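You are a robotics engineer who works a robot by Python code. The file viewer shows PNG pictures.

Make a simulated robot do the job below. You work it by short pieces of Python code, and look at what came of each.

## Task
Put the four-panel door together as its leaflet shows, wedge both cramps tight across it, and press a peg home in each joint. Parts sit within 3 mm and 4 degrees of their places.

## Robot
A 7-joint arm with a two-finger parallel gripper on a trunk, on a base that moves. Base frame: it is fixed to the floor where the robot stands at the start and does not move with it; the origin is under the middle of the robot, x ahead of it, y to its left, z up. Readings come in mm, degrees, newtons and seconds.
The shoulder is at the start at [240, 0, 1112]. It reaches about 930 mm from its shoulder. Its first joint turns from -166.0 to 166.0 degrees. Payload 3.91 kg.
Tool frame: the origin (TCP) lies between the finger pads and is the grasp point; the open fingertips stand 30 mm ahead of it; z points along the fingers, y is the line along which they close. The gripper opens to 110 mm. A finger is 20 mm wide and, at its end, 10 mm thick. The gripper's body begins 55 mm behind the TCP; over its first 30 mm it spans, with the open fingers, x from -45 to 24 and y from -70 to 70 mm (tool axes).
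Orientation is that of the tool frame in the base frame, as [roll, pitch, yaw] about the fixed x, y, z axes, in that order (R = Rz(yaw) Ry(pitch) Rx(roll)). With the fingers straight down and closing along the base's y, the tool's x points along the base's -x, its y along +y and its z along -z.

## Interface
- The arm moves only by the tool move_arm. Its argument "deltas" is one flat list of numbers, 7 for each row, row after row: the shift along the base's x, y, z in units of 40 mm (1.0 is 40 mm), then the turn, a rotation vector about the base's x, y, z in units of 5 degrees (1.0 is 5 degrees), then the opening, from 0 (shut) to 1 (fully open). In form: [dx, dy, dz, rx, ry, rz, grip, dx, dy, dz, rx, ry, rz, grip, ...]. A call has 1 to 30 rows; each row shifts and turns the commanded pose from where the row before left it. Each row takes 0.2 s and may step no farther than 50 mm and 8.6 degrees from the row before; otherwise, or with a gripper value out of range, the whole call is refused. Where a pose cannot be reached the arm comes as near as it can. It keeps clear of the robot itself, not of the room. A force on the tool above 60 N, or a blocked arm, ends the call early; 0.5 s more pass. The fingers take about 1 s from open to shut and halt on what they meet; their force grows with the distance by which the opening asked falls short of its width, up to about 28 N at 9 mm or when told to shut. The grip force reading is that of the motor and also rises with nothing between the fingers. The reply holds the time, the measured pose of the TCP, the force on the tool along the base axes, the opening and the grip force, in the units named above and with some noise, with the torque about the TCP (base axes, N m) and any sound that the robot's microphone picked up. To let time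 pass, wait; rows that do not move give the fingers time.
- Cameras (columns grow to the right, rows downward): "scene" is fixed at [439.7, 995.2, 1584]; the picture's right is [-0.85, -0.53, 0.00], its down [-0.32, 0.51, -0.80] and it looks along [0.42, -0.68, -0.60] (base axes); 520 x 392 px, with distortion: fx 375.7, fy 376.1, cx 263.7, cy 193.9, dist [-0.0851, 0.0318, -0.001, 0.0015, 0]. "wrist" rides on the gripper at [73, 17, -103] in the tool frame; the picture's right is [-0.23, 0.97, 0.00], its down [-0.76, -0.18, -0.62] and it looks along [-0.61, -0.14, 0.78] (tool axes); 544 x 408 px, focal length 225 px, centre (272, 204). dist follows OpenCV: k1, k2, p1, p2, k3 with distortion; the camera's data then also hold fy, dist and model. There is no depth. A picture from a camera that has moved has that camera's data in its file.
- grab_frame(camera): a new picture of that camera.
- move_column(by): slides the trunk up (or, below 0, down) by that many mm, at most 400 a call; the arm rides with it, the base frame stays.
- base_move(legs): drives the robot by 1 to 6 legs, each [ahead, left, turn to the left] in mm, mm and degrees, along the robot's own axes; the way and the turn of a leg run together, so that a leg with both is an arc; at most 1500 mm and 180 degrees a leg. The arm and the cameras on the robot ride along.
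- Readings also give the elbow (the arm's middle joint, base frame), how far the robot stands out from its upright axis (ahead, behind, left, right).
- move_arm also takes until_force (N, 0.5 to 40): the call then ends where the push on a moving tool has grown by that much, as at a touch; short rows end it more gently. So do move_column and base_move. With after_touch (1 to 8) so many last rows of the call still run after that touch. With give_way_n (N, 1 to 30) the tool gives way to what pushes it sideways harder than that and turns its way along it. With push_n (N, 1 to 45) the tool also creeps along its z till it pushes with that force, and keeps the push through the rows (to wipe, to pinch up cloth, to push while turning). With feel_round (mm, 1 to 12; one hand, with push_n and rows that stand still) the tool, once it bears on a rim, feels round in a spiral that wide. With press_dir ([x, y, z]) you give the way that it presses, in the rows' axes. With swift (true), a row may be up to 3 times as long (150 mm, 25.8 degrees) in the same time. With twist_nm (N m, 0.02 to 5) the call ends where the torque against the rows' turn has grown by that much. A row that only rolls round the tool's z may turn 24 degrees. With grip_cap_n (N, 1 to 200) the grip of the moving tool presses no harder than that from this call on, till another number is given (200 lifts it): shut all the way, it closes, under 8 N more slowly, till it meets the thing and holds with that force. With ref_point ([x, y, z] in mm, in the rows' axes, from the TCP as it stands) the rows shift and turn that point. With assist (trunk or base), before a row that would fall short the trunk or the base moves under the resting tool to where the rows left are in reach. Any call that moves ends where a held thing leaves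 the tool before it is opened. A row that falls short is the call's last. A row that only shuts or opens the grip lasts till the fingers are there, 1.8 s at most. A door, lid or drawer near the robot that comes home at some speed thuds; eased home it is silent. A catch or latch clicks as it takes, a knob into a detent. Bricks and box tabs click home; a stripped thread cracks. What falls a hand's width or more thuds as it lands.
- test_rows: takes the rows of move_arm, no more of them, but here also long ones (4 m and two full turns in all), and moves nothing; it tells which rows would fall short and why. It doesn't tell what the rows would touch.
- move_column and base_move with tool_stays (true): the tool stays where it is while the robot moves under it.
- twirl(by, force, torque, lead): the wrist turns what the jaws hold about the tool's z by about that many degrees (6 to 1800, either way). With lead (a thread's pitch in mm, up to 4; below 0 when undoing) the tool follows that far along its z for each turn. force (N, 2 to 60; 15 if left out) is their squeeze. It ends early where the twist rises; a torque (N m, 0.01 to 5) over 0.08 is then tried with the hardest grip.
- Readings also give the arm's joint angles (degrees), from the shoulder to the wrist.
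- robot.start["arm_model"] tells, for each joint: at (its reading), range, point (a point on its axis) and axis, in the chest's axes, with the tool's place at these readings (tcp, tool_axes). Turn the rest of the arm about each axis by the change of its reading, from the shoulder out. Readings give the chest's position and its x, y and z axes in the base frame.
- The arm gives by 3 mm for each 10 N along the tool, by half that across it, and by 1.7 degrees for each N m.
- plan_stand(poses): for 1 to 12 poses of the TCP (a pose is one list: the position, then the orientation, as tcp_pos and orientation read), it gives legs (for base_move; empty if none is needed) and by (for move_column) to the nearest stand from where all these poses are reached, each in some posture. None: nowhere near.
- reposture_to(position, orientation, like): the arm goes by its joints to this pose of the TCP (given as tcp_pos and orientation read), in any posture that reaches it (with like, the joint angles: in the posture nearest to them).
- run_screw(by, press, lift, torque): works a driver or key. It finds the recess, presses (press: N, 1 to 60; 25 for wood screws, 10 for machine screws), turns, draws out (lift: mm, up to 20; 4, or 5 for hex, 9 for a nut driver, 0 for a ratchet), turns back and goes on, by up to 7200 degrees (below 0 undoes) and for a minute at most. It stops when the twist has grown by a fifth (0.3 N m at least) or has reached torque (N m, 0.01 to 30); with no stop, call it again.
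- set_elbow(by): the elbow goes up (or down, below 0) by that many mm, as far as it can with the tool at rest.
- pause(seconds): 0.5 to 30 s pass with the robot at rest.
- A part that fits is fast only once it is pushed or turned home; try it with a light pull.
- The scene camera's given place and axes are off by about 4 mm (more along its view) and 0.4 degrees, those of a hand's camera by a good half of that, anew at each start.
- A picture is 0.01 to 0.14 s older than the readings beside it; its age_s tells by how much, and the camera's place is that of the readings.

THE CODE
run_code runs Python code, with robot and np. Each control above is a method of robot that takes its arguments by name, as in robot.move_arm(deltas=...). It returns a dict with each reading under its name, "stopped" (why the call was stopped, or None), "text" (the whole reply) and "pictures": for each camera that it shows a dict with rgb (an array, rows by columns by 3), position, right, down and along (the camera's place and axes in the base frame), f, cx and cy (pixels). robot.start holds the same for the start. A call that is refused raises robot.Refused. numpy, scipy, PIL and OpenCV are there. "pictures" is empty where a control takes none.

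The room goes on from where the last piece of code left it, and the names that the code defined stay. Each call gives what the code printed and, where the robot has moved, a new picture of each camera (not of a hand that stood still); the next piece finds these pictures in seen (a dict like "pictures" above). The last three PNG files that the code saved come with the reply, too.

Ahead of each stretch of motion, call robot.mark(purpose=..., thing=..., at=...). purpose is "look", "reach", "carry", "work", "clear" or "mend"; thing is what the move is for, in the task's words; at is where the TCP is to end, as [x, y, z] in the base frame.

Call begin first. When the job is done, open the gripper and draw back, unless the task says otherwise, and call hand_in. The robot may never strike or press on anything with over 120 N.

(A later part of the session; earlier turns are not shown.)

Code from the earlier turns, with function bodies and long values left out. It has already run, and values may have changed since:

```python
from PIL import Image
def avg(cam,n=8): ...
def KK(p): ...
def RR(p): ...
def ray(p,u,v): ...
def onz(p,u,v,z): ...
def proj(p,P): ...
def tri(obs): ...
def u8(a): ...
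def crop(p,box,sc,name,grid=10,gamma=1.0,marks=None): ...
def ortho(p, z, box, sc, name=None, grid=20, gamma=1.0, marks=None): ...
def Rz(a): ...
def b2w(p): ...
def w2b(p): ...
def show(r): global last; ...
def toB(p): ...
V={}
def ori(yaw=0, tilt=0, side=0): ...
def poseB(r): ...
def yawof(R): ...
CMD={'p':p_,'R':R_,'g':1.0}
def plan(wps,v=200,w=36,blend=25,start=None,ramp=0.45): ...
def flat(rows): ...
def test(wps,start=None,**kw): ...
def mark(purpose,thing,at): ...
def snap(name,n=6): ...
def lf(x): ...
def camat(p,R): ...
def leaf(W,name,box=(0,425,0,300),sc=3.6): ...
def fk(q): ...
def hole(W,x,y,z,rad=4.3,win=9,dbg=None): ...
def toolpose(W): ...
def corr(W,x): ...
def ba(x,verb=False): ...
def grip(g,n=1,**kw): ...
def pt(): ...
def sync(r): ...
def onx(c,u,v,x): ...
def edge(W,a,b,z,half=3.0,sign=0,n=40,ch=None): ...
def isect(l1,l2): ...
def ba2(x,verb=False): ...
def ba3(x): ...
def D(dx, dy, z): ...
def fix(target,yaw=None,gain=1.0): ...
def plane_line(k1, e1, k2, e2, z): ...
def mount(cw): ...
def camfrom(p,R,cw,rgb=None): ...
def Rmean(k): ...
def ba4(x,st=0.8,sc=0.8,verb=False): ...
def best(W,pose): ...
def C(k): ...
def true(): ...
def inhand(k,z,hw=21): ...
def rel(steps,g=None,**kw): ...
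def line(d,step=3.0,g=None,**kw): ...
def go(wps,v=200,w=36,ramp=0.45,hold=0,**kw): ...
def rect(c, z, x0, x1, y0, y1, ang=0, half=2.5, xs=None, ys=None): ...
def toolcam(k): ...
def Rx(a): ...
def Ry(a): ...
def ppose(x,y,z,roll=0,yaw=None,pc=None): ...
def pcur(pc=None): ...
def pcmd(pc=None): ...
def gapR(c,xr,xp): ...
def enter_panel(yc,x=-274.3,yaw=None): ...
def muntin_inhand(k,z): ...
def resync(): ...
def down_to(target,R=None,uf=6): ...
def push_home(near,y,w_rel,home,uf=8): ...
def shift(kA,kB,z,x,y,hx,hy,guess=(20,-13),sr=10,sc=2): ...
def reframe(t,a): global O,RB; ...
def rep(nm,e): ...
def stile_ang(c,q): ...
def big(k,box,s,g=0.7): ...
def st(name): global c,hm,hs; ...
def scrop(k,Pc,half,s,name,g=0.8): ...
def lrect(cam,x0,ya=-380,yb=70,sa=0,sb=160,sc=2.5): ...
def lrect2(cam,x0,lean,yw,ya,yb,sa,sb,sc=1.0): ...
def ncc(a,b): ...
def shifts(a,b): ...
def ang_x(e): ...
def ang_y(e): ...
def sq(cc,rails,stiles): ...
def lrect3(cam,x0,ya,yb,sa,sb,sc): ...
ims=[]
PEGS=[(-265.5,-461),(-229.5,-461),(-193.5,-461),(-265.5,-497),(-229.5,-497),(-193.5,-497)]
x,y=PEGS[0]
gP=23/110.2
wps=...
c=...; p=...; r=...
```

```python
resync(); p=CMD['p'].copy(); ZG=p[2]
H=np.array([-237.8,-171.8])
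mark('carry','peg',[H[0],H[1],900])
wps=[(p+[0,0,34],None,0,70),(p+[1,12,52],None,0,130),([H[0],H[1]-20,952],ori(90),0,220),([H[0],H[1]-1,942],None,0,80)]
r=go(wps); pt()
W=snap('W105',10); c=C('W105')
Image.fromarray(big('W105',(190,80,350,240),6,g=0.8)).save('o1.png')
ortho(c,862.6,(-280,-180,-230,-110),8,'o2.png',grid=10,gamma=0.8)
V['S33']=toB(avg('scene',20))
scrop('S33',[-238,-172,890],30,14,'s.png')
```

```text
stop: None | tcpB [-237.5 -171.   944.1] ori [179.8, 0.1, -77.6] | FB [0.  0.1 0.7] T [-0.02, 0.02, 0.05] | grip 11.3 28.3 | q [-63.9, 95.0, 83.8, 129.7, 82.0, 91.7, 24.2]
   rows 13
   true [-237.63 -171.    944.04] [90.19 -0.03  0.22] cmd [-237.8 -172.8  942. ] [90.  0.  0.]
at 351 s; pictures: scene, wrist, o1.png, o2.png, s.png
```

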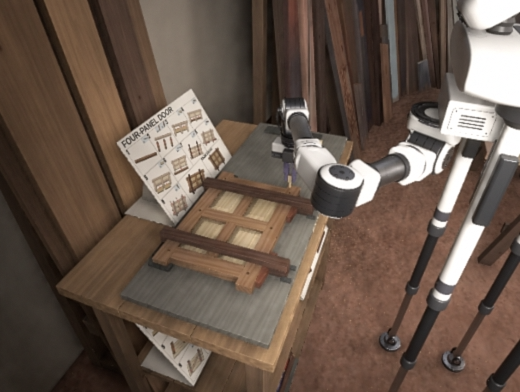

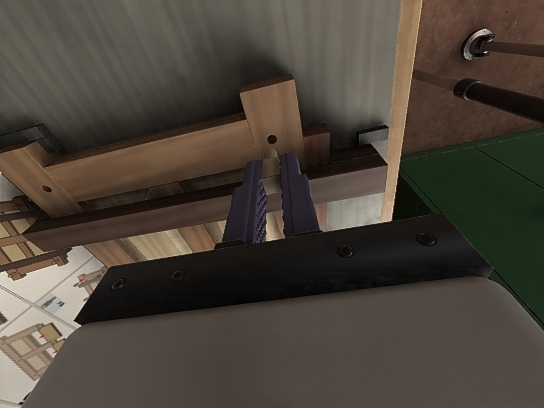

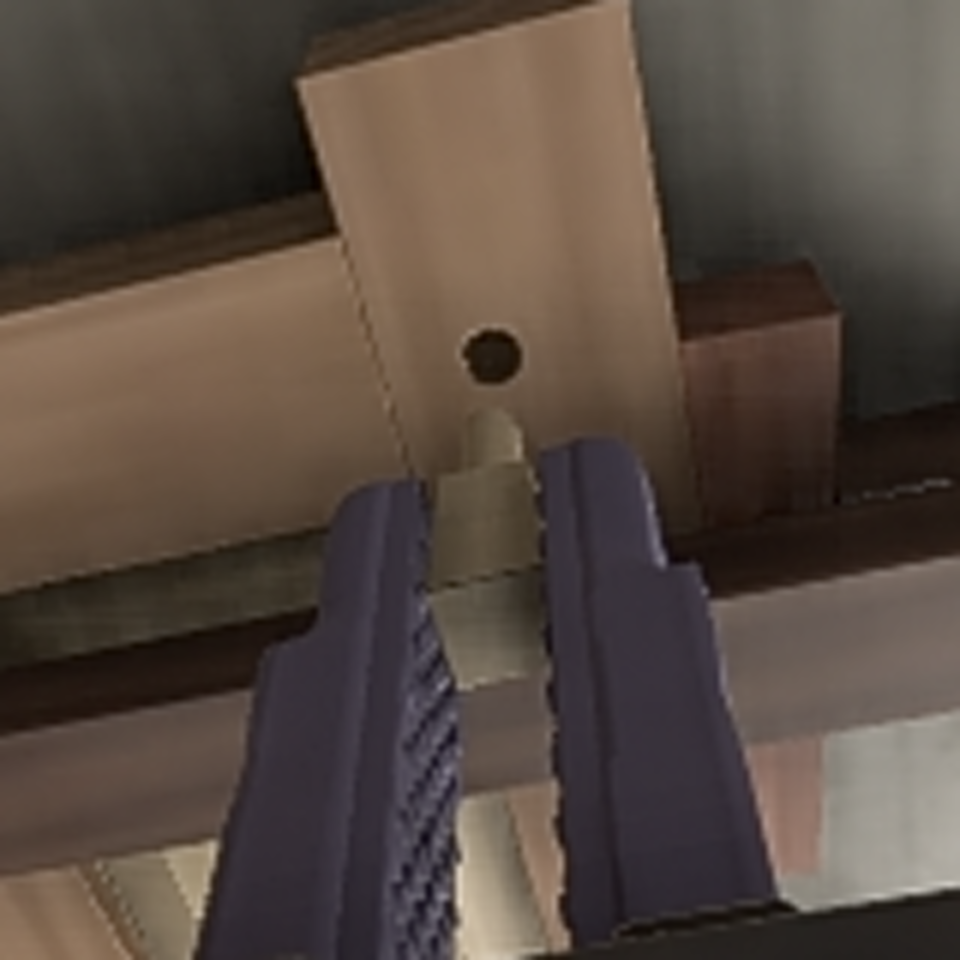

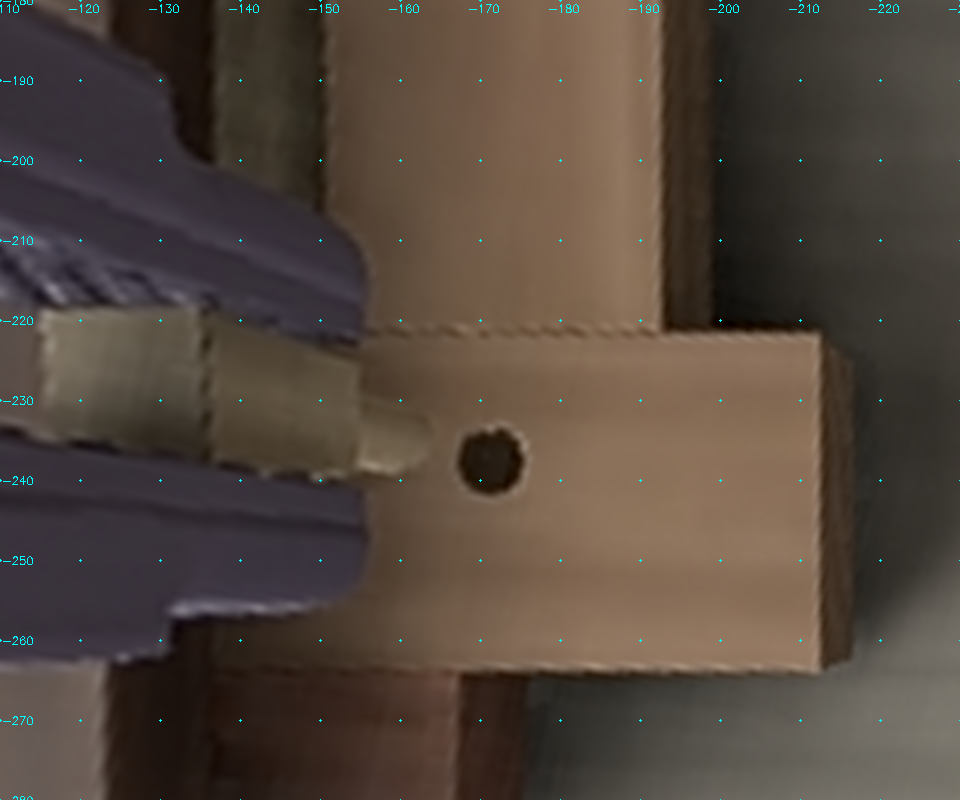

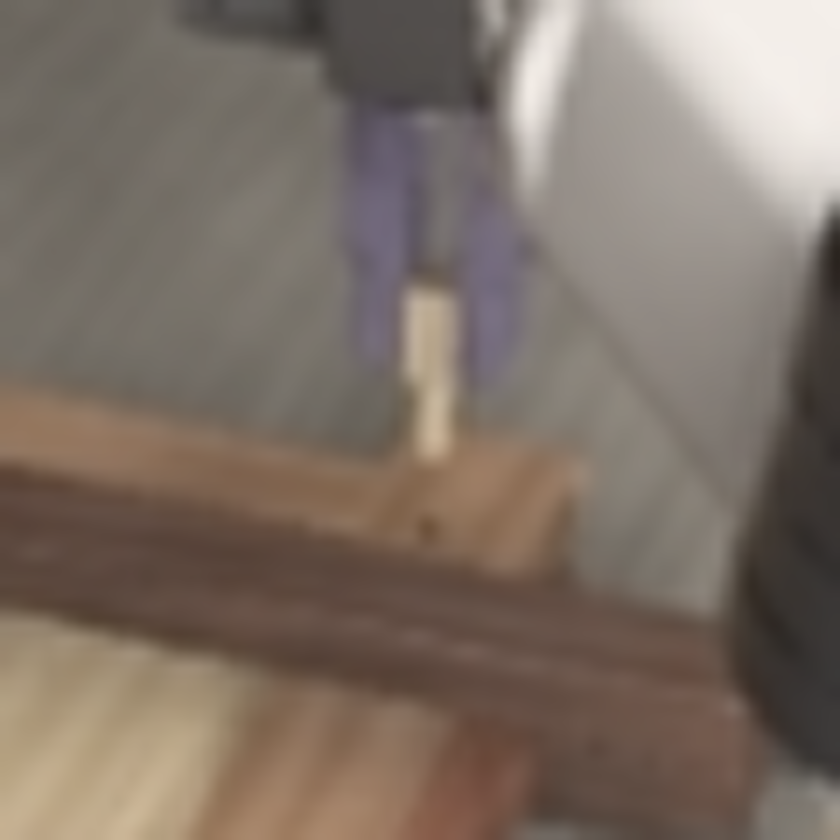

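```python
def pegpos(c,p,zg):
    zt=p[2]-(zg-888.3)
    e1=edge(c,(p[0]-3.5,p[1]-6),(p[0]+3.5,p[1]-6),zt,half=3,n=14); e2=edge(c,(p[0]-3,p[1]+6),(p[0]+3,p[1]+6),zt,half=3,n=14)
    y1=(e1[0][1]+e1[1][1])/2; y2=(e2[0][1]+e2[1][1])/2
    return np.array([p[0],(y1+y2)/2,zt]),round(y2-y1,2)
p,R=true()
pg,w=pegpos(c,p,ZG); hn,_=hole(c,-237.6,-171.2,862.6); hf,_=hole(c,-9,-173.5,862.6)
print('peg',pg.round(2),w,'hole',hn.round(2),'far hole',hf.round(2))
sq(c,[((-35,-194),(-215,-192.7)),((-35,-152),(-215,-150.7))],[((-221.7,-211),(-221.4,-160)),((-263.7,-211),(-263.4,-170)),((-24.5,-213),(-24.5,-145)),((17,-213),(17,-145))])
ortho(c,862.6,(-280,40,-240,-110),3.6,'o2.png',grid=10,gamma=0.8)
```

```text
peg [-237.63 -171.19  932.43] 12.71 hole [-237.7  -171.16  862.6 ] far hole [  -8.08 -171.88  862.6 ]
  rail [ -35.  -192.8] [-215.  -192.6] -0.05 0.03
  rail [ -35. -151.] [-215.  -150.6] -0.14 0.14
  stile [-221.6 -211. ] [-221.2 -160. ] -0.48 0.13
  stile [-263.8 -211. ] [-263.8 -170. ] -0.09 0.05
  stile [ -24.6 -213. ] [ -24.2 -145. ] -0.37 0.16
  stile [  18.6 -213. ] [  18.3 -145. ] 0.21 0.25
at 351 s; pictures: o2.png
```

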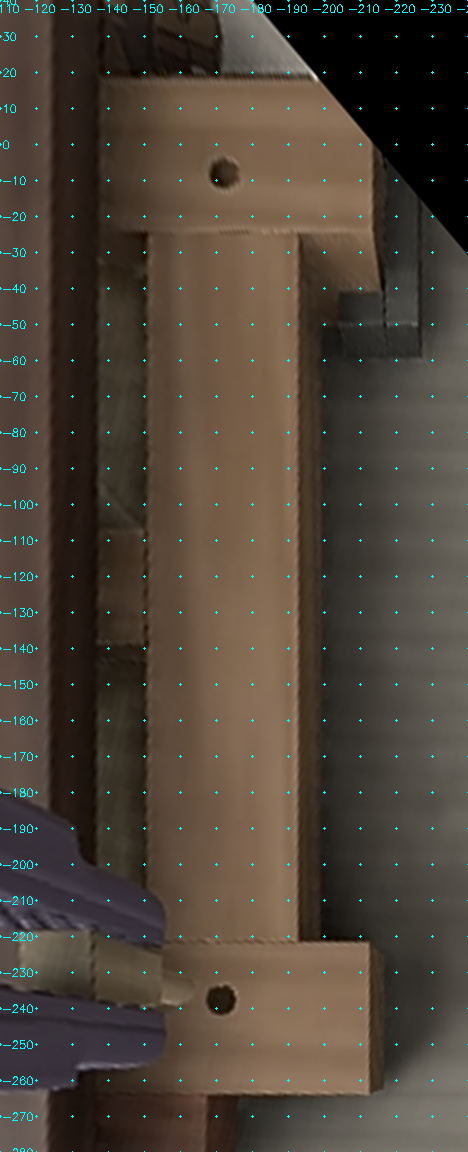

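```python
off=pg-p; print(off)
mark('work','peg',[hn[0],hn[1],899])
resync()
r=go([([hn[0]-off[0],hn[1]-off[1],925.0],ori(90),None,40)],ramp=0.25); p,R=pt()
W=snap('W106',10); c=C('W106')
Image.fromarray(big('W106',(190,80,350,240),6,g=0.8)).save('o1.png')
def stile_ref(c):
    e1=edge(c,(-263.7,-208),(-263.7,-185),862.6,half=3,n=20); e2=edge(c,(-258,-212.5),(-226,-212.5),862.6,half=3,n=20)
    return np.array([(e1[0][0]+e1[1][0])/2,(e2[0][1]+e2[1][1])/2])
print(stile_ref(C('W105')),stile_ref(c),pegpos(c,p,ZG))
```

```text
[  0.          -0.19731615 -11.61057008]
stop: None | tcpB [-239.9 -170.5  925.4] ori [-179.9, 0.3, -78.2] | FB [0.6 0.3 0.1] T [0.02, 0.03, -0.01] | grip 11.3 28.3 | q [-64.0, 94.0, 86.3, 130.5, 84.9, 90.4, 24.1]
   rows 4
   true [-239.42 -170.88  925.65] [89.67 -0.28 -0.12] cmd [-237.7  -170.97  925.  ] [90.  0.  0.]
[-263.80316368 -212.45      ] [-264.63186076 -212.01452154] (array([-239.41742549, -171.04967819,  914.03663801]), np.float64(12.61))
at 352 s; pictures: scene, wrist, o1.png
```

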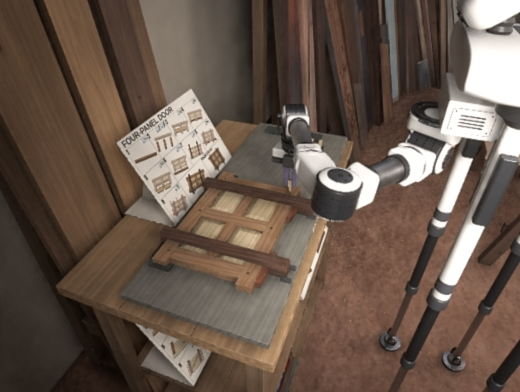

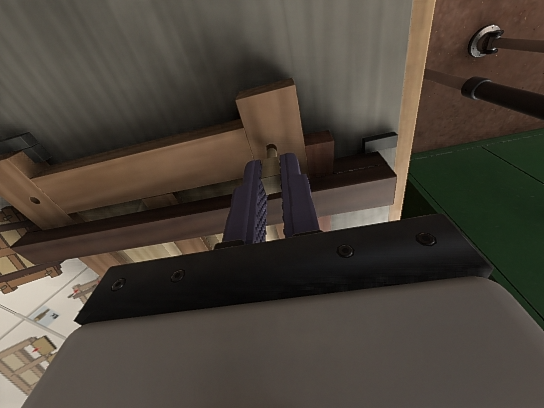

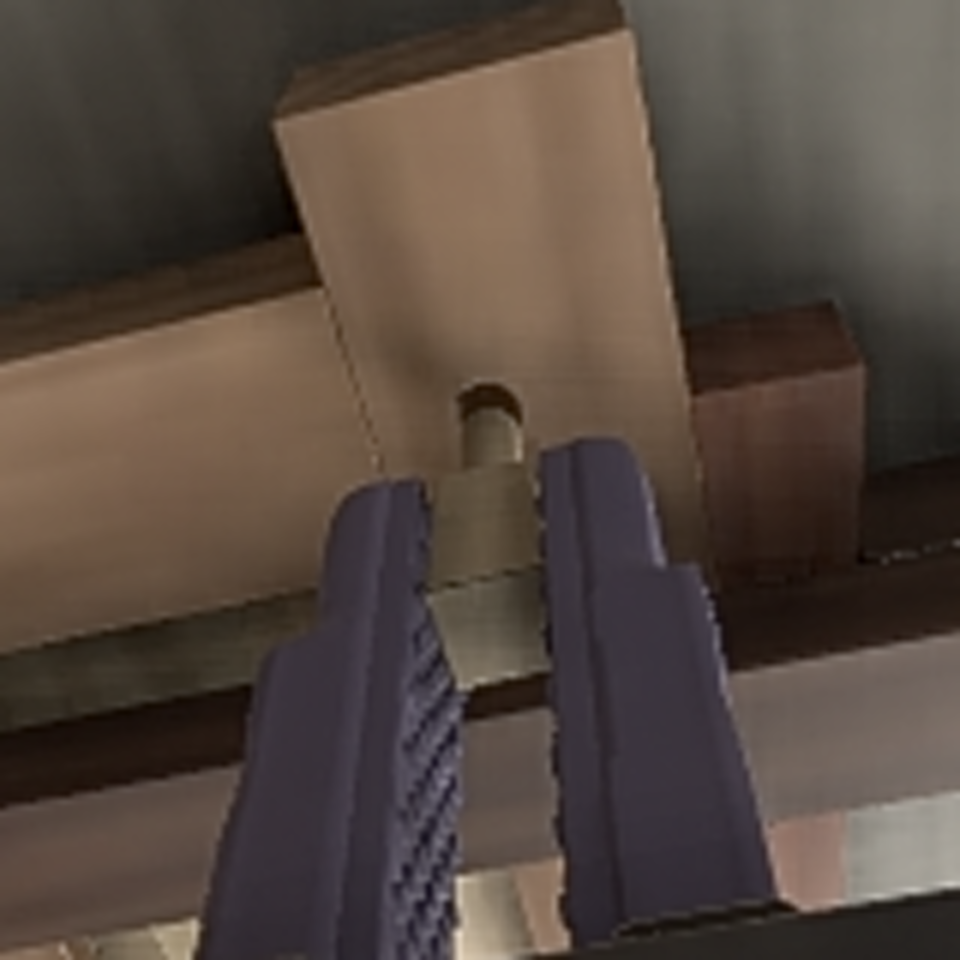

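```python
r=rel([(0.8,0.4,-2),(0,0,-3),(0,0,-4),(0,0,-4),(0,0,-4),(0,0,-3),(0,0,-3),(0,0,-2),(0,0,-2),(0,0,-2)],until_force=10); p,R=pt()
print(r['text'][-400:])
W=snap('W107',10); c=C('W107')
Image.fromarray(big('W107',(190,80,350,240),6,g=0.8)).save('o1.png')
V['S34']=toB(avg('scene',20))
scrop('S34',[-238,-172,880],30,14,'s.png')
```

```text
stop: stopped in row 8: the force on the tool changed by as much as was asked; the commanded pose now lies on the row's line, as far along as the tool got | tcpB [-239.6 -170.9  906. ] ori [-179.7, -0.2, -78.3] | FB [-0.7 -0.5  0.7] T [0.03, -0.01, 0.01] | grip 11.3 28.0 | q [-64.1, 92.7, 89.0, 130.5, 87.5, 88.8, 24.4]
   true [-238.56 -171.27  905.89] [89.63  0.18 -0.28] cmd [-236.9  -170.57  905.89] [90.  0.  0.]
.0]
trunk travel left (down, up): [-614.0, 68.0]
robot x, y, heading: [284.2, 6.3, 12.6]
stands out: [662.0, 340.0, 372.0, 340.0]
chest position: [419.7, 36.9, 1098.9]
chest axes: [[0.9761, 0.2172, 0.0001], [-0.2172, 0.9761, 0.0], [-0.0001, 0.0, 1.0]]
stopped in row 8: the force on the tool changed by as much as was asked; the commanded pose now lies on the row's line, as far along as the tool got
at 354 s; pictures: scene, wrist, o1.png, s.png
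```

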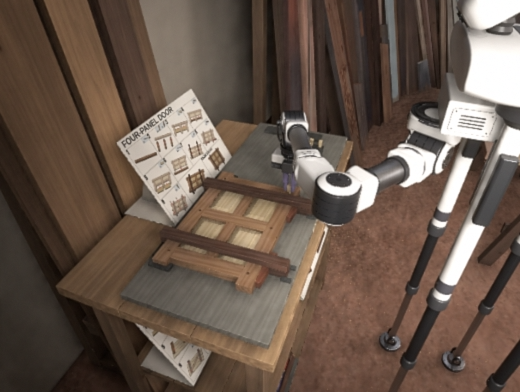

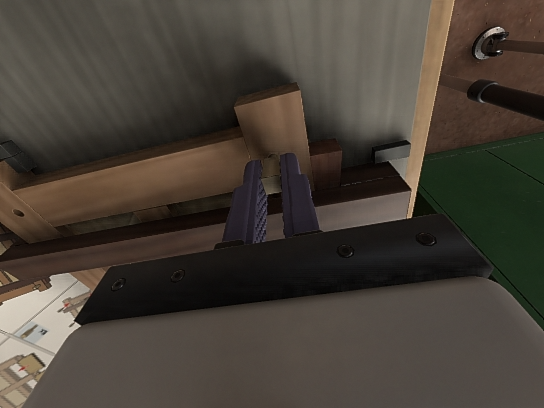

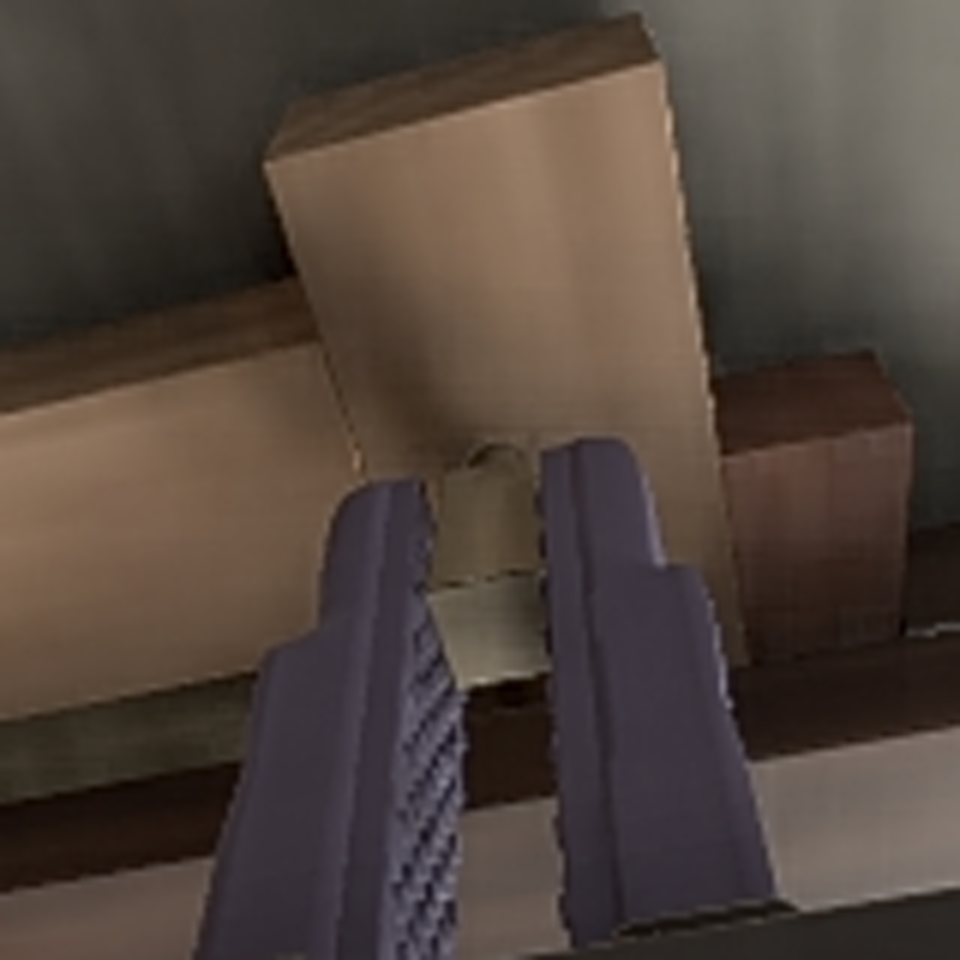

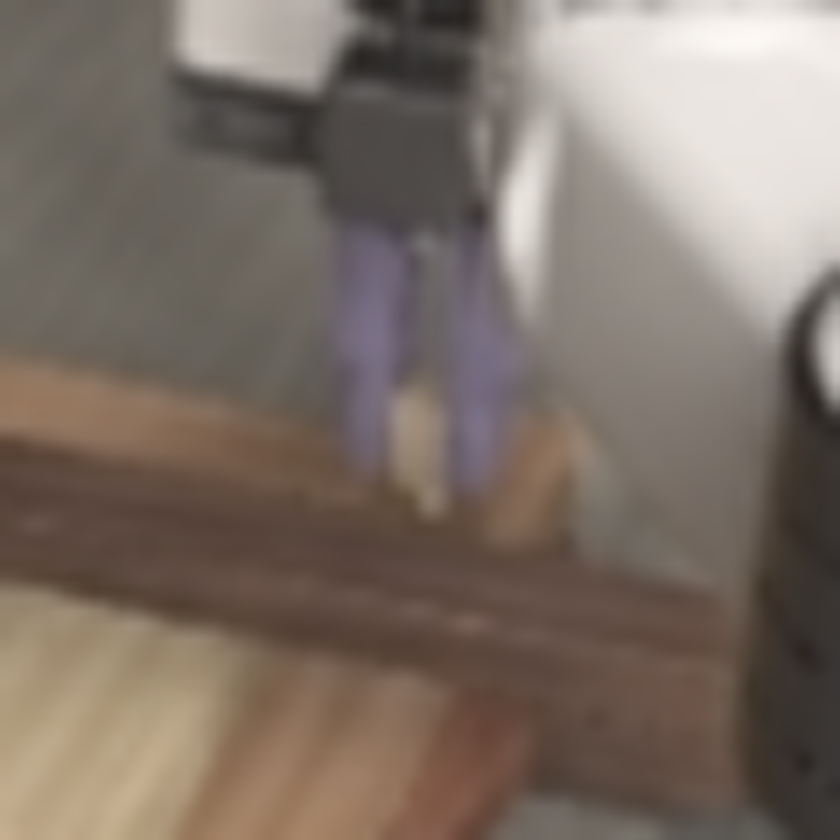

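```python
r=rel([(0,0,-1.5)]*10+[(0,0,0)]*2,until_force=25); p,R=pt()
W=snap('W108',10); c=C('W108')
Image.fromarray(np.hstack([big('W107',(230,120,310,220),6,g=0.8),big('W108',(230,120,310,220),6,g=0.8)])).save('o1.png')
V['S35']=toB(avg('scene',20))
Image.fromarray(np.hstack([scrop('S34',[-238,-172,880],20,14,None),scrop('S35',[-238,-172,880],20,14,None)])).save('s.png')
```

```text
stop: None | tcpB [-238.8 -172.1  899.1] ori [-179.4, -0.2, -78.2] | FB [-1.4  0.2 20. ] T [0.0, 0.03, 0.0] | grip 11.3 28.4 | q [-64.1, 92.2, 90.2, 130.6, 88.9, 88.0, 24.3]
heard snap
   true [-238.71 -172.23  898.99] [89.64  0.22 -0.57] cmd [-236.9  -170.57  890.89] [90.  0.  0.]
at 357 s; pictures: scene, wrist, o1.png, s.png
```

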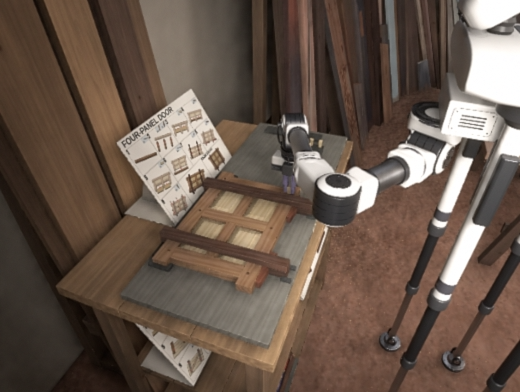

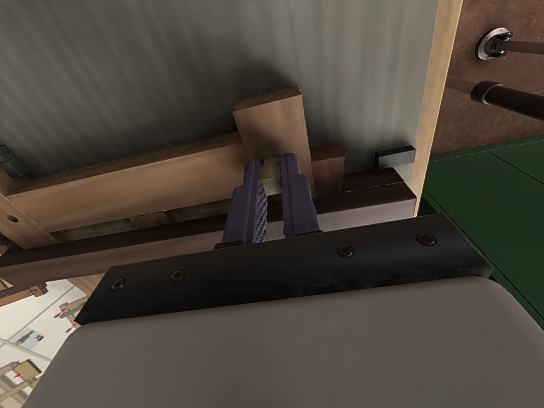

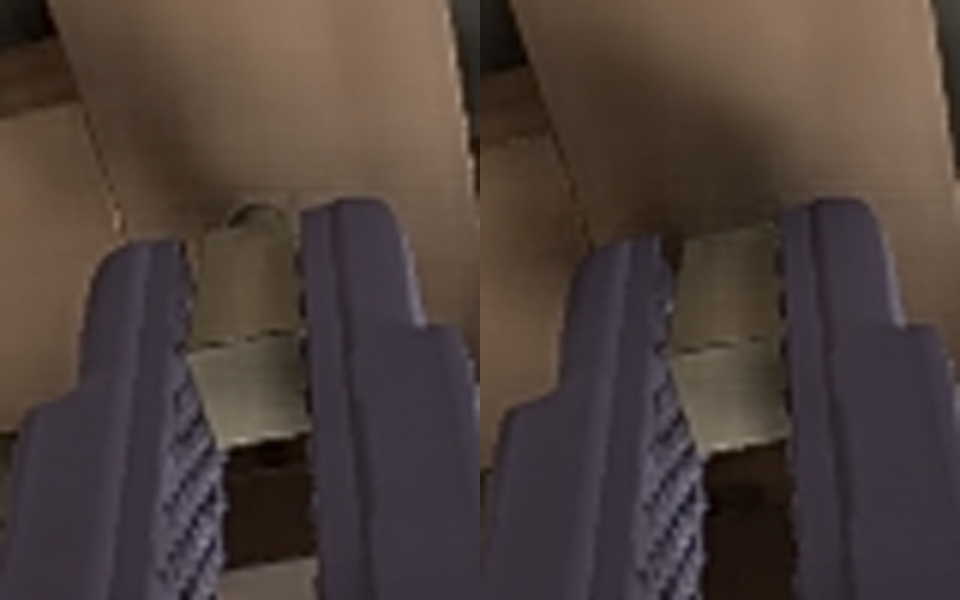

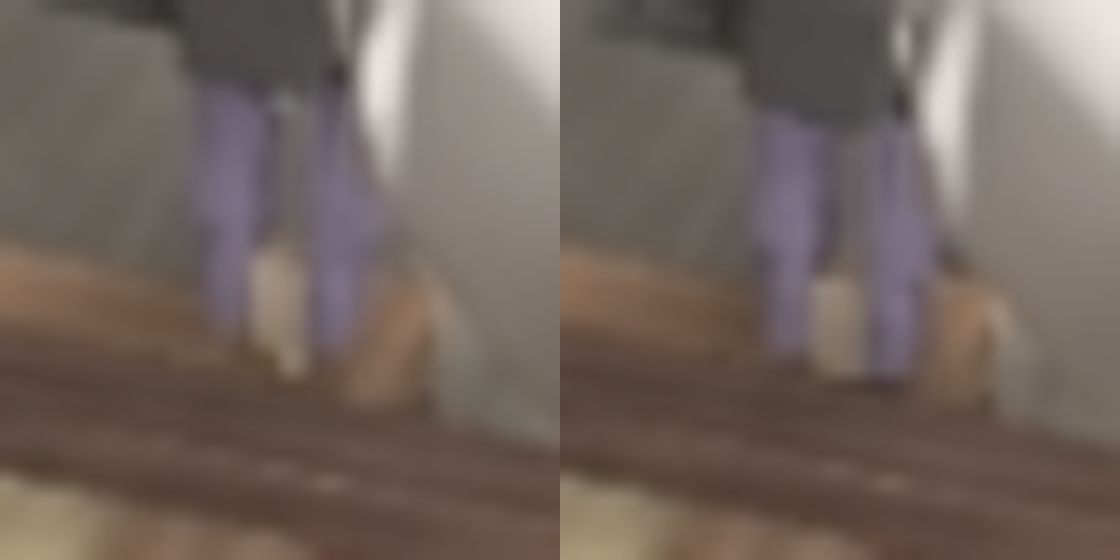

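```python
r=rel([(-0.5,-0.4,3.5),(-0.4,-0.4,3.5),(0,0,2.0),(0,0,1.0)]+[(0,0,0)]*3); p,R=pt()
```

```text
stop: None | tcpB [-238.8 -172.3  899.1] ori [-179.4, 0.0, -78.2] | FB [ 2.2  2.8 -3. ] T [0.04, -0.07, 0.01] | grip 11.3 27.8 | q [-64.0, 92.4, 90.1, 130.8, 88.7, 88.1, 24.0]
   true [-239.12 -172.41  899.26] [89.65  0.06 -0.55] cmd [-237.8  -171.37  900.89] [90.  0.  0.]
at 358 s; pictures: scene, wrist
```

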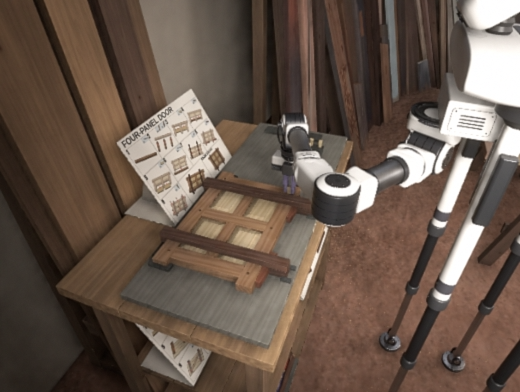

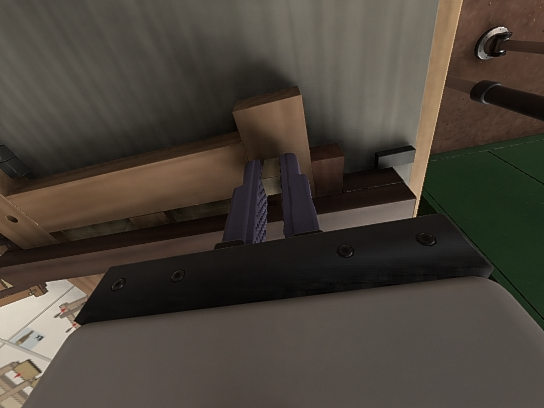

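```python
NW=[109]
def nsnap(n=8):
    k='W%d'%NW[0]; NW[0]+=1; snap(k,n); return k,C(k)
def find_peg(c,x,y):
    e1=edge(c,(x-3.5,y+6.3),(x+3.5,y+6.3),888.3,half=3.5,n=14); e2=edge(c,(x+6.3,y-3.5),(x+6.3,y+3.5),888.3,half=3.5,n=14)
    return np.array([(e2[0][0]+e2[1][0])/2-6.3,(e1[0][1]+e1[1][1])/2-6.3]),max(e1[2],e2[2])
def to_peg(i):
    x,y=PEGS[i]; x+=0.8
    mark('clear','peg',CMD['p']+[0,0,30])
    grip(gP); p=true()[0]; 
    mark('reach','peg',[x,y,900.5]); p0=CMD['p'].copy()
    d=np.array([x-p0[0],y-p0[1],0]); u=d/np.linalg.norm(d)
    wps=[(p0+[0,0,27],None,None,80),(p0+u*20+[0,0,42],ori(90),None,150),(np.array([x,y,943])-u*15,None,None,240),([x,y,936],None,None,90),([x,y,924],None,None,60)]
    r=go(wps); p,R=pt(); k,c=nsnap()
    q,res=find_peg(c,x,y); print('peg at',q.round(2),'res',round(res,2))
    ortho(c,888.3,(-290,-170,-520,-430),5,'o1.png',grid=10,gamma=0.8,marks=[q])
    return r,q,res
def take_peg(q):
    global ZG
    r=down_to([q[0],q[1],900.5],ori(90.0),uf=5)
    if r['stopped']: return False
    r=grip(0.0); p,R=pt(); ZG=p[2]
    return 10<r['grip_width']<13.5
def to_hole(H,high=False):
    resync(); p=CMD['p'].copy(); zt=ZG-899.9
    mark('carry','peg',[H[0],H[1],899+zt])
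    zc=(960 if high else 950)+zt
    d=np.array([H[0]-p[0],H[1]-p[1],0]); u=d/np.linalg.norm(d)
    wps=[(p+[0,0,34],None,0,70),(np.array([p[0],p[1],zc])+u*10,None,0,130),(np.array([H[0],H[1],zc])-u*8,ori(90),0,240),([H[0],H[1],949+zt],None,0,80),([H[0],H[1],936.5+zt],None,0,55)]
    r=go(wps); p,R=pt(); k,c=nsnap(10)
    dbg=[]; h,_=hole(c,H[0],H[1]-0.5,862.6,win=8,dbg=dbg); pg,w=pegpos(c,p,ZG)
    tip=pg+R[:,2]*47.5
    print('hole',h.round(2),'peg',pg.round(2),w,'tip',tip.round(2))
    ortho(c,862.6,(H[0]-35,H[0]+35,H[1]-45,H[1]+45),9,'o2.png',grid=10,gamma=0.8,marks=[h[:2]])
    return h,pg,p
r,q,res=to_peg(1)
```

```text
stop: None | tcpB [-239.1 -171.6  900.8] ori [-179.4, 0.0, -78.2] | FB [ 0.1  0.4 -0.3] T [-0.02, -0.06, 0.01] | grip 22.6 0.1 | q [-64.0, 92.5, 90.0, 130.7, 88.6, 88.2, 24.1]
stop: None | tcpB [-228.7 -461.9  924.9] ori [-179.4, 0.0, -78.2] | FB [-0.2 -0.5 -0.2] T [-0.02, 0.01, 0.0] | grip 22.6 0.1 | q [-15.7, 96.8, 90.3, 108.7, 84.1, 87.5, -2.1]
   rows 12
   true [-229.53 -461.97  925.34] [89.64  0.06 -0.5 ] cmd [-228.7 -461.   924. ] [90.  0.  0.]
peg at [-228.7  -460.59] res 0.08
at 362 s; pictures: scene, wrist, o1.png
```

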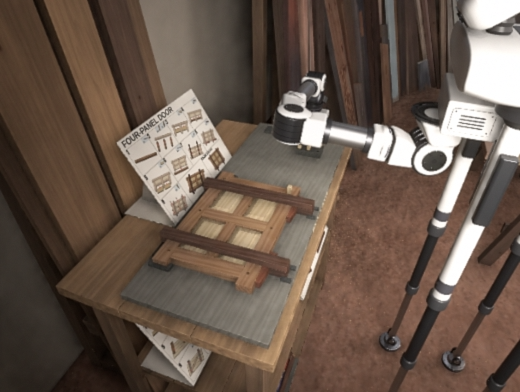

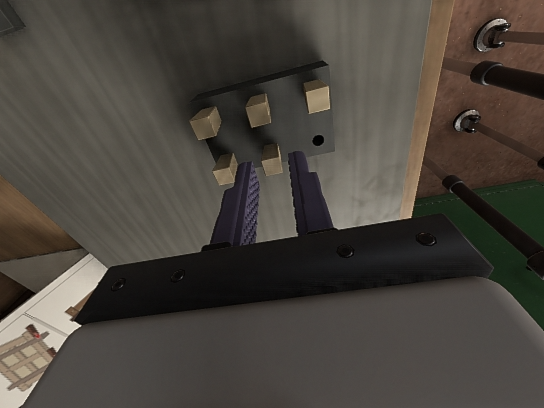

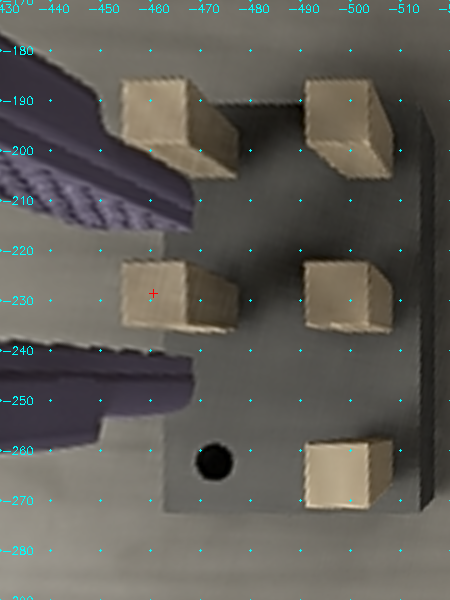

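```python
if take_peg(q):
    h,pg,p=to_hole(np.array([-8.8,-172.5]))
```

```text
d [  0.83   1.39 -24.84]
stop: None | tcpB [-229.1 -460.   898.8] ori [179.7, 0.2, -77.7] | FB [ 0.2  0.1 -0.3] T [-0.01, 0.01, 0.0] | grip 22.6 0.0 | q [-15.5, 95.0, 92.9, 108.3, 85.9, 86.0, -2.3]
   rows 6
stop: None | tcpB [-229.1 -460.   898.7] ori [179.7, 0.2, -77.7] | FB [-0.4 -0.2  0.2] T [-0.02, 0.0, -0.05] | grip 11.6 28.1 | q [-15.5, 95.0, 92.9, 108.3, 85.9, 86.0, -2.2]
   true [-229.04 -459.87  898.92] [90.13 -0.25  0.25] cmd [-228.7  -460.59  900.5 ] [90.  0.  0.]
stop: None | tcpB [ -10.2 -171.6  935.3] ori [-179.7, -0.2, -77.8] | FB [-0.3 -0.1 -0.1] T [0.01, 0.02, 0.0] | grip 11.6 28.2 | q [-39.4, 94.8, 89.6, 80.4, 85.5, 90.9, 49.3]
   rows 15
   true [  -9.7  -171.74  934.79] [90.06  0.17 -0.24] cmd [  -8.8  -172.5   935.52] [90.  0.  0.]
hole [ -11.52 -173.31  862.6 ] peg [  -9.7  -172.6   924.17] 12.71 tip [  -9.51 -172.74  876.67]
at 368 s; pictures: scene, wrist, o2.png
```

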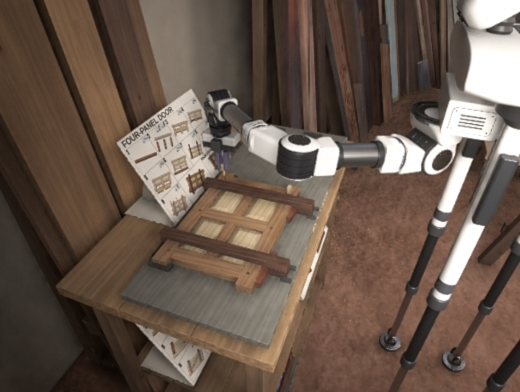

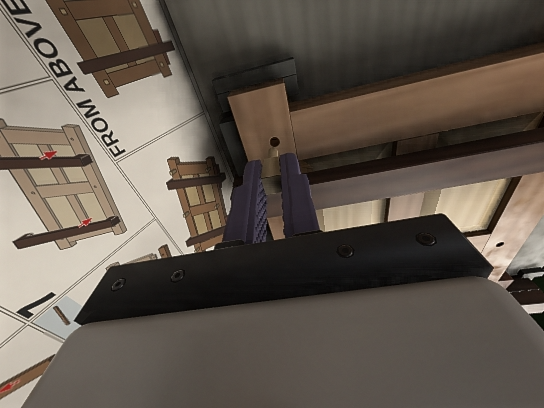

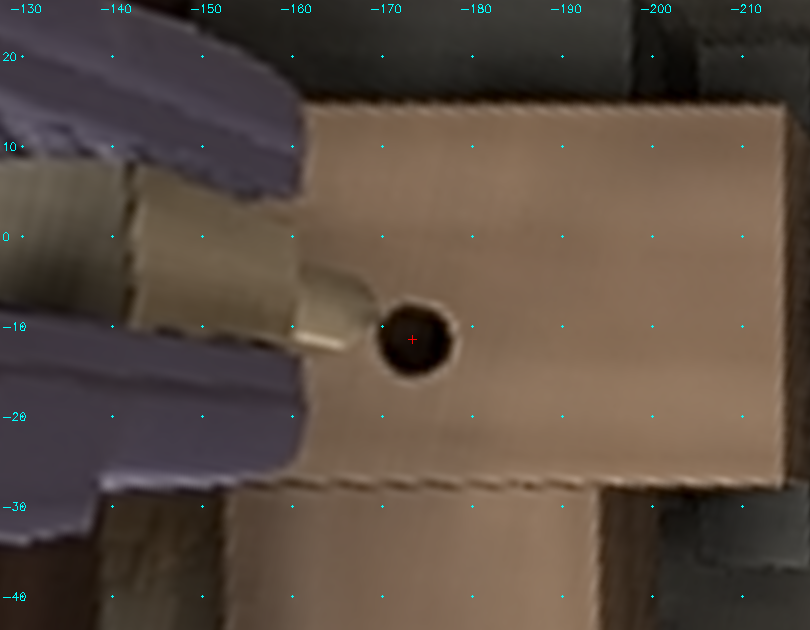

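```python
def insert(h,pg,p):
    R=true()[1]; tip=pg+R[:,2]*47.5+[-0.35,0,0]; zt=ZG-899.9; zh=899.0+zt
    d=h[:2]-tip[:2]; print('corr',d.round(2))
    mark('work','peg',[h[0],h[1],zh])
    CMD['p']=p.copy()
    dz=(zh+10.5)-p[2]; n=5
    r=rel([(d[0]*0.65,d[1]*0.65,-3),(d[0]*0.35,d[1]*0.35,-4)]+[(0,0,(dz+7)/n)]*n,until_force=9); p1,_=pt()
    if r['stopped']: return False
    n=int(round((p1[2]-(zh-8.5))/1.9))
    r=rel([(0,0,-(p1[2]-(zh-8.5))/n)]*n+[(0,0,0)]*2,until_force=30); p2,_=pt(); print('   proud',round(p2[2]-zh,2))
    snapd='snap' in r['text']
    if not snapd or r['stopped']: return False
    Fz=r['ft_force'][2]; up=Fz/2.5+2.0
    r=rel([(0,0,up*0.4),(0,0,up*0.35),(0,0,up*0.25)]+[(0,0,0)]*3); p3,_=pt(); print('   pull',r['ft_force'][2],'moved',round(p3[2]-p2[2],2))
    return r['ft_force'][2]<-1.5
ok=insert(h,pg,p); print(ok)
k,c=nsnap(); Image.fromarray(big(k,(210,100,330,220),7,g=0.8)).save('o1.png')
```

```text
corr [-1.67 -0.58]
stop: None | tcpB [ -10.4 -172.6  912.2] ori [-179.7, 0.1, -77.7] | FB [-0.5  1.4  5.8] T [0.07, 0.12, -0.02] | grip 11.6 28.3 | q [-39.4, 93.2, 91.2, 80.9, 86.9, 89.2, 48.8]
   true [ -10.15 -172.24  912.05] [90.14 -0.1  -0.27] cmd [ -11.37 -172.32  908.52] [90.  0.  0.]
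stop: None | tcpB [ -11.1 -172.9  896.6] ori [-179.4, -0.2, -77.7] | FB [-1.3  1.2 19.2] T [-0.05, 0.07, 0.0] | grip 11.6 27.5 | q [-39.4, 91.9, 92.1, 81.0, 87.9, 87.7, 48.8]
heard snap
   true [ -11.29 -172.59  896.85] [90.1   0.25 -0.58] cmd [ -11.37 -172.32  885.99] [90.  0.  0.]
   proud -1.17
stop: None | tcpB [ -10.8 -172.8  896.6] ori [-179.7, -0.2, -77.8] | FB [-0.2 -0.6  2.4] T [-0.02, -0.06, 0.01] | grip 11.6 27.5 | q [-39.5, 92.1, 92.1, 81.2, 87.7, 87.8, 48.7]
   true [ -10.53 -172.7   896.38] [90.03  0.27 -0.3 ] cmd [ -11.37 -172.32  895.67] [90.  0.  0.]
   pull 2.4 moved -0.47
False
at 374 s; pictures: scene, wrist, o1.png
```

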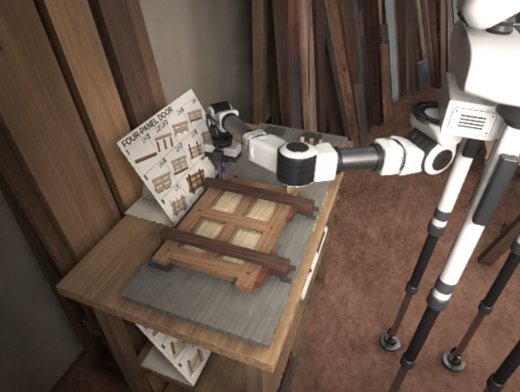

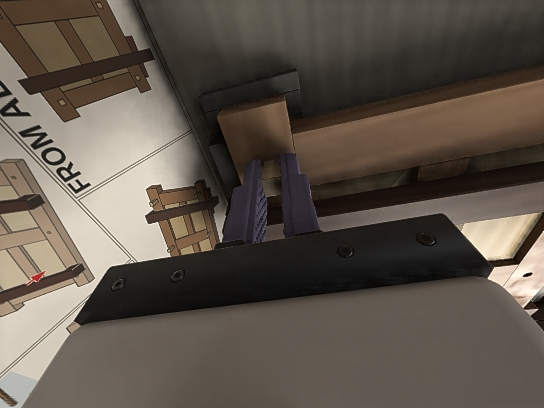

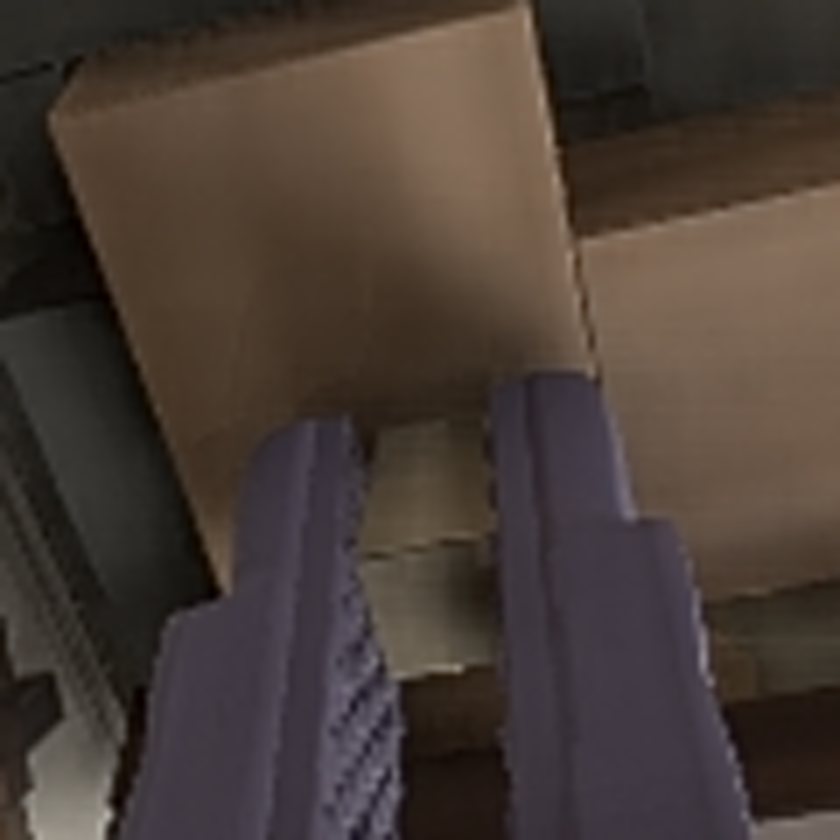

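```python
r=rel([(0,0,1.6),(0,0,1.6)]+[(0,0,0)]*3); p3,_=pt()
def insert(h,pg,p):
    R=true()[1]; tip=pg+R[:,2]*47.5+[-0.35,0,0]; zt=ZG-899.9; zh=898.5+zt
    d=h[:2]-tip[:2]; print('corr',d.round(2))
    mark('work','peg',[h[0],h[1],zh])
    CMD['p']=p.copy()
    dz=(zh+11)-p[2]; n=5
    r=rel([(d[0]*0.65,d[1]*0.65,-3),(d[0]*0.35,d[1]*0.35,-4)]+[(0,0,(dz+7)/n)]*n,until_force=9); p1,_=pt()
    if r['stopped']: return False
    L=CMD['p'][2]-(zh-9.5); n=int(round(L/2.1))
    r=rel([(0,0,-L/n)]*n+[(0,0,0)]*2,until_force=30); p2,_=pt(); print('   proud',round(p2[2]-zh,2))
    if 'snap' not in r['text'] or r['stopped']: return False
    up=0.5*(p2[2]-CMD['p'][2]+r['ft_force'][2]/1.9)+2.2
    r=rel([(0,0,up*0.4),(0,0,up*0.35),(0,0,up*0.25)]+[(0,0,0)]*3); p3,_=pt(); print('   pull',r['ft_force'][2],'moved',round(p3[2]-p2[2],2))
    return r['ft_force'][2]<-1.5
if r['ft_force'][2]<-1.5:
    r,q,res=to_peg(2)
```

```text
stop: None | tcpB [ -10.7 -172.9  896.7] ori [-179.9, -0.1, -78.0] | FB [-2.   2.5 -4.4] T [-0.01, 0.06, -0.02] | grip 11.6 27.6 | q [-39.3, 92.2, 92.1, 81.0, 87.6, 88.1, 48.7]
   true [ -10.16 -173.79  896.87] [90.03  0.16 -0.05] cmd [ -11.37 -172.32  898.87] [90.  0.  0.]
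stop: None | tcpB [ -10.7 -173.1  896.8] ori [-179.8, -0.2, -78.0] | FB [-0.4  0.1  0.6] T [0.01, 0.0, 0.01] | grip 22.6 0.0 | q [-39.4, 92.1, 92.1, 81.0, 87.6, 88.0, 48.8]
stop: None | tcpB [-189.8 -461.8  923.9] ori [-179.8, -0.2, -78.0] | FB [0.2 0.4 0.2] T [-0.02, 0.0, 0.0] | grip 22.6 0.1 | q [-15.0, 96.0, 90.6, 101.8, 84.5, 88.1, 3.6]
   rows 14
   true [-190.6  -462.03  923.47] [89.97  0.25 -0.15] cmd [-192.7 -461.   924. ] [90.  0.  0.]
peg at [-193.41 -461.28] res 0.08
at 380 s; pictures: scene, wrist, o1.png
```

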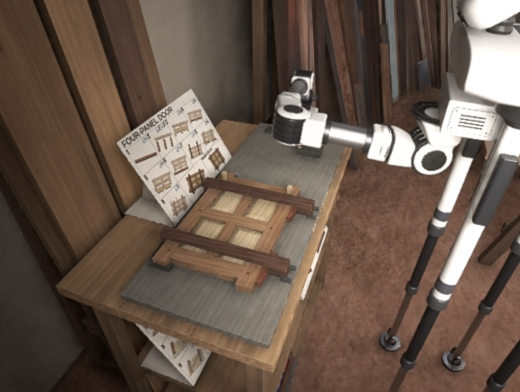

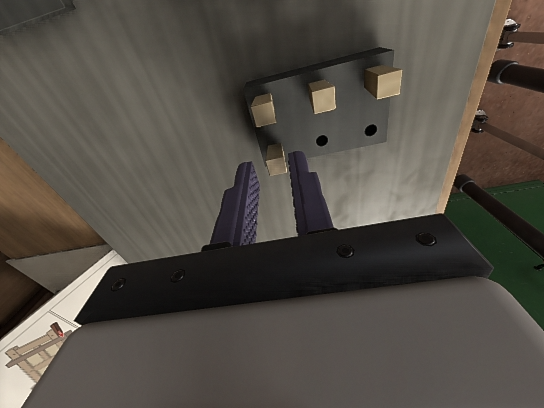

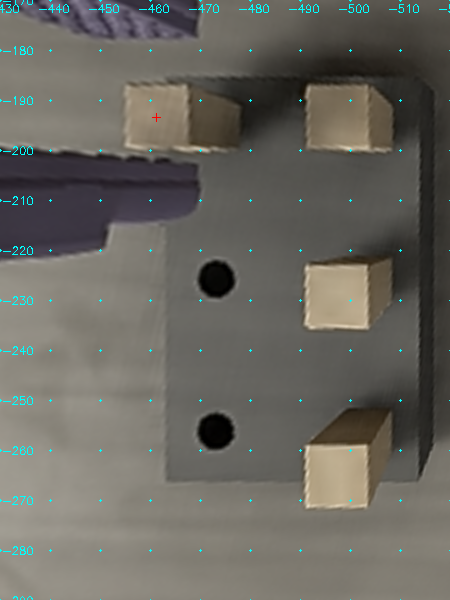

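```python
q=q+np.array([0.8,0])
if take_peg(q):
    h,pg,p=to_hole(np.array([-10.0,5.5]),high=True)
```

```text
d [ -2.01   0.76 -22.97]
stop: None | tcpB [-192.2 -461.5  901.2] ori [-180.0, 0.3, -77.7] | FB [-0.5  0.2 -0.1] T [-0.01, -0.02, -0.01] | grip 22.6 0.2 | q [-14.8, 94.5, 92.6, 102.1, 86.1, 86.8, 3.2]
   rows 6
stop: None | tcpB [-192.1 -461.4  901.2] ori [-180.0, 0.3, -77.7] | FB [ 0.3 -0.3  0.7] T [0.0, 0.02, -0.01] | grip 11.5 28.2 | q [-14.8, 94.5, 92.6, 102.1, 86.1, 86.8, 3.2]
   true [-192.9  -462.32  900.98] [90.1  -0.3   0.04] cmd [-192.61 -461.28  900.5 ] [90.  0.  0.]
stop: None | tcpB [-10.8   6.  939.9] ori [179.9, -0.1, -78.0] | FB [-0.1  0.4  1.1] T [-0.01, -0.02, -0.02] | grip 11.5 28.2 | q [-52.4, 93.9, 88.7, 73.1, 86.5, 92.5, 69.5]
   rows 18
   true [-10.45   5.59 940.  ] [89.93  0.1   0.18] cmd [-10.     5.5  937.58] [90.  0.  0.]
hole [-10.39   6.49 862.6 ] peg [-10.45   5.18 927.32] 12.5 tip [-10.6    5.09 879.82]
at 386 s; pictures: scene, wrist, o2.png
```

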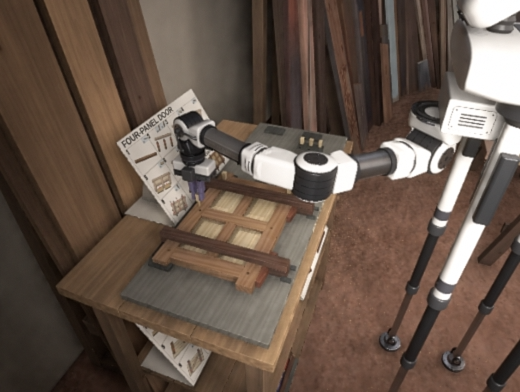

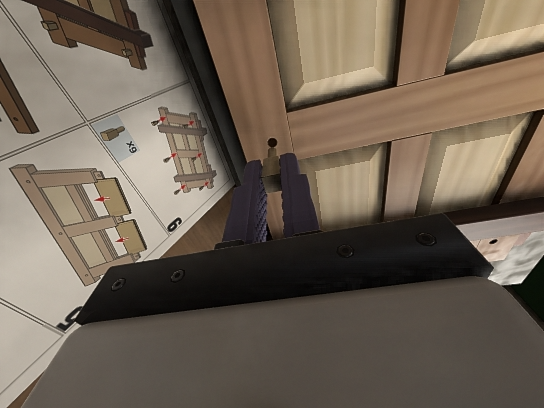

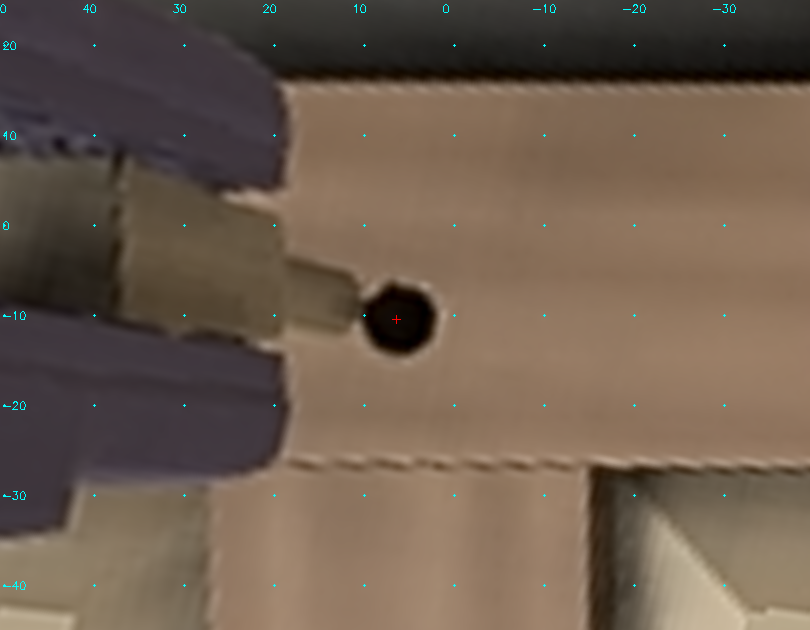

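```python
h[1]=6.1
ok=insert(h,pg,p); print(ok)
if ok: r,q,res=to_peg(5)
```

```text
corr [0.56 1.01]
stop: stopped in row 7: the force on the tool changed by as much as was asked; the commanded pose now lies on the row's line, as far along as the tool got | tcpB [ -9.3   8.1 922.5] ori [179.9, -0.2, -78.0] | FB [-0.4 -1.4  2. ] T [-0.09, -0.02, 0.02] | grip 11.5 27.9 | q [-52.7, 92.6, 89.7, 73.4, 87.3, 91.1, 69.7]
   true [ -9.85   8.39 922.46] [89.91  0.26  0.14] cmd [ -9.89   6.6  922.46] [90.  0.  0.]
False
at 388 s; pictures: scene, wrist
```

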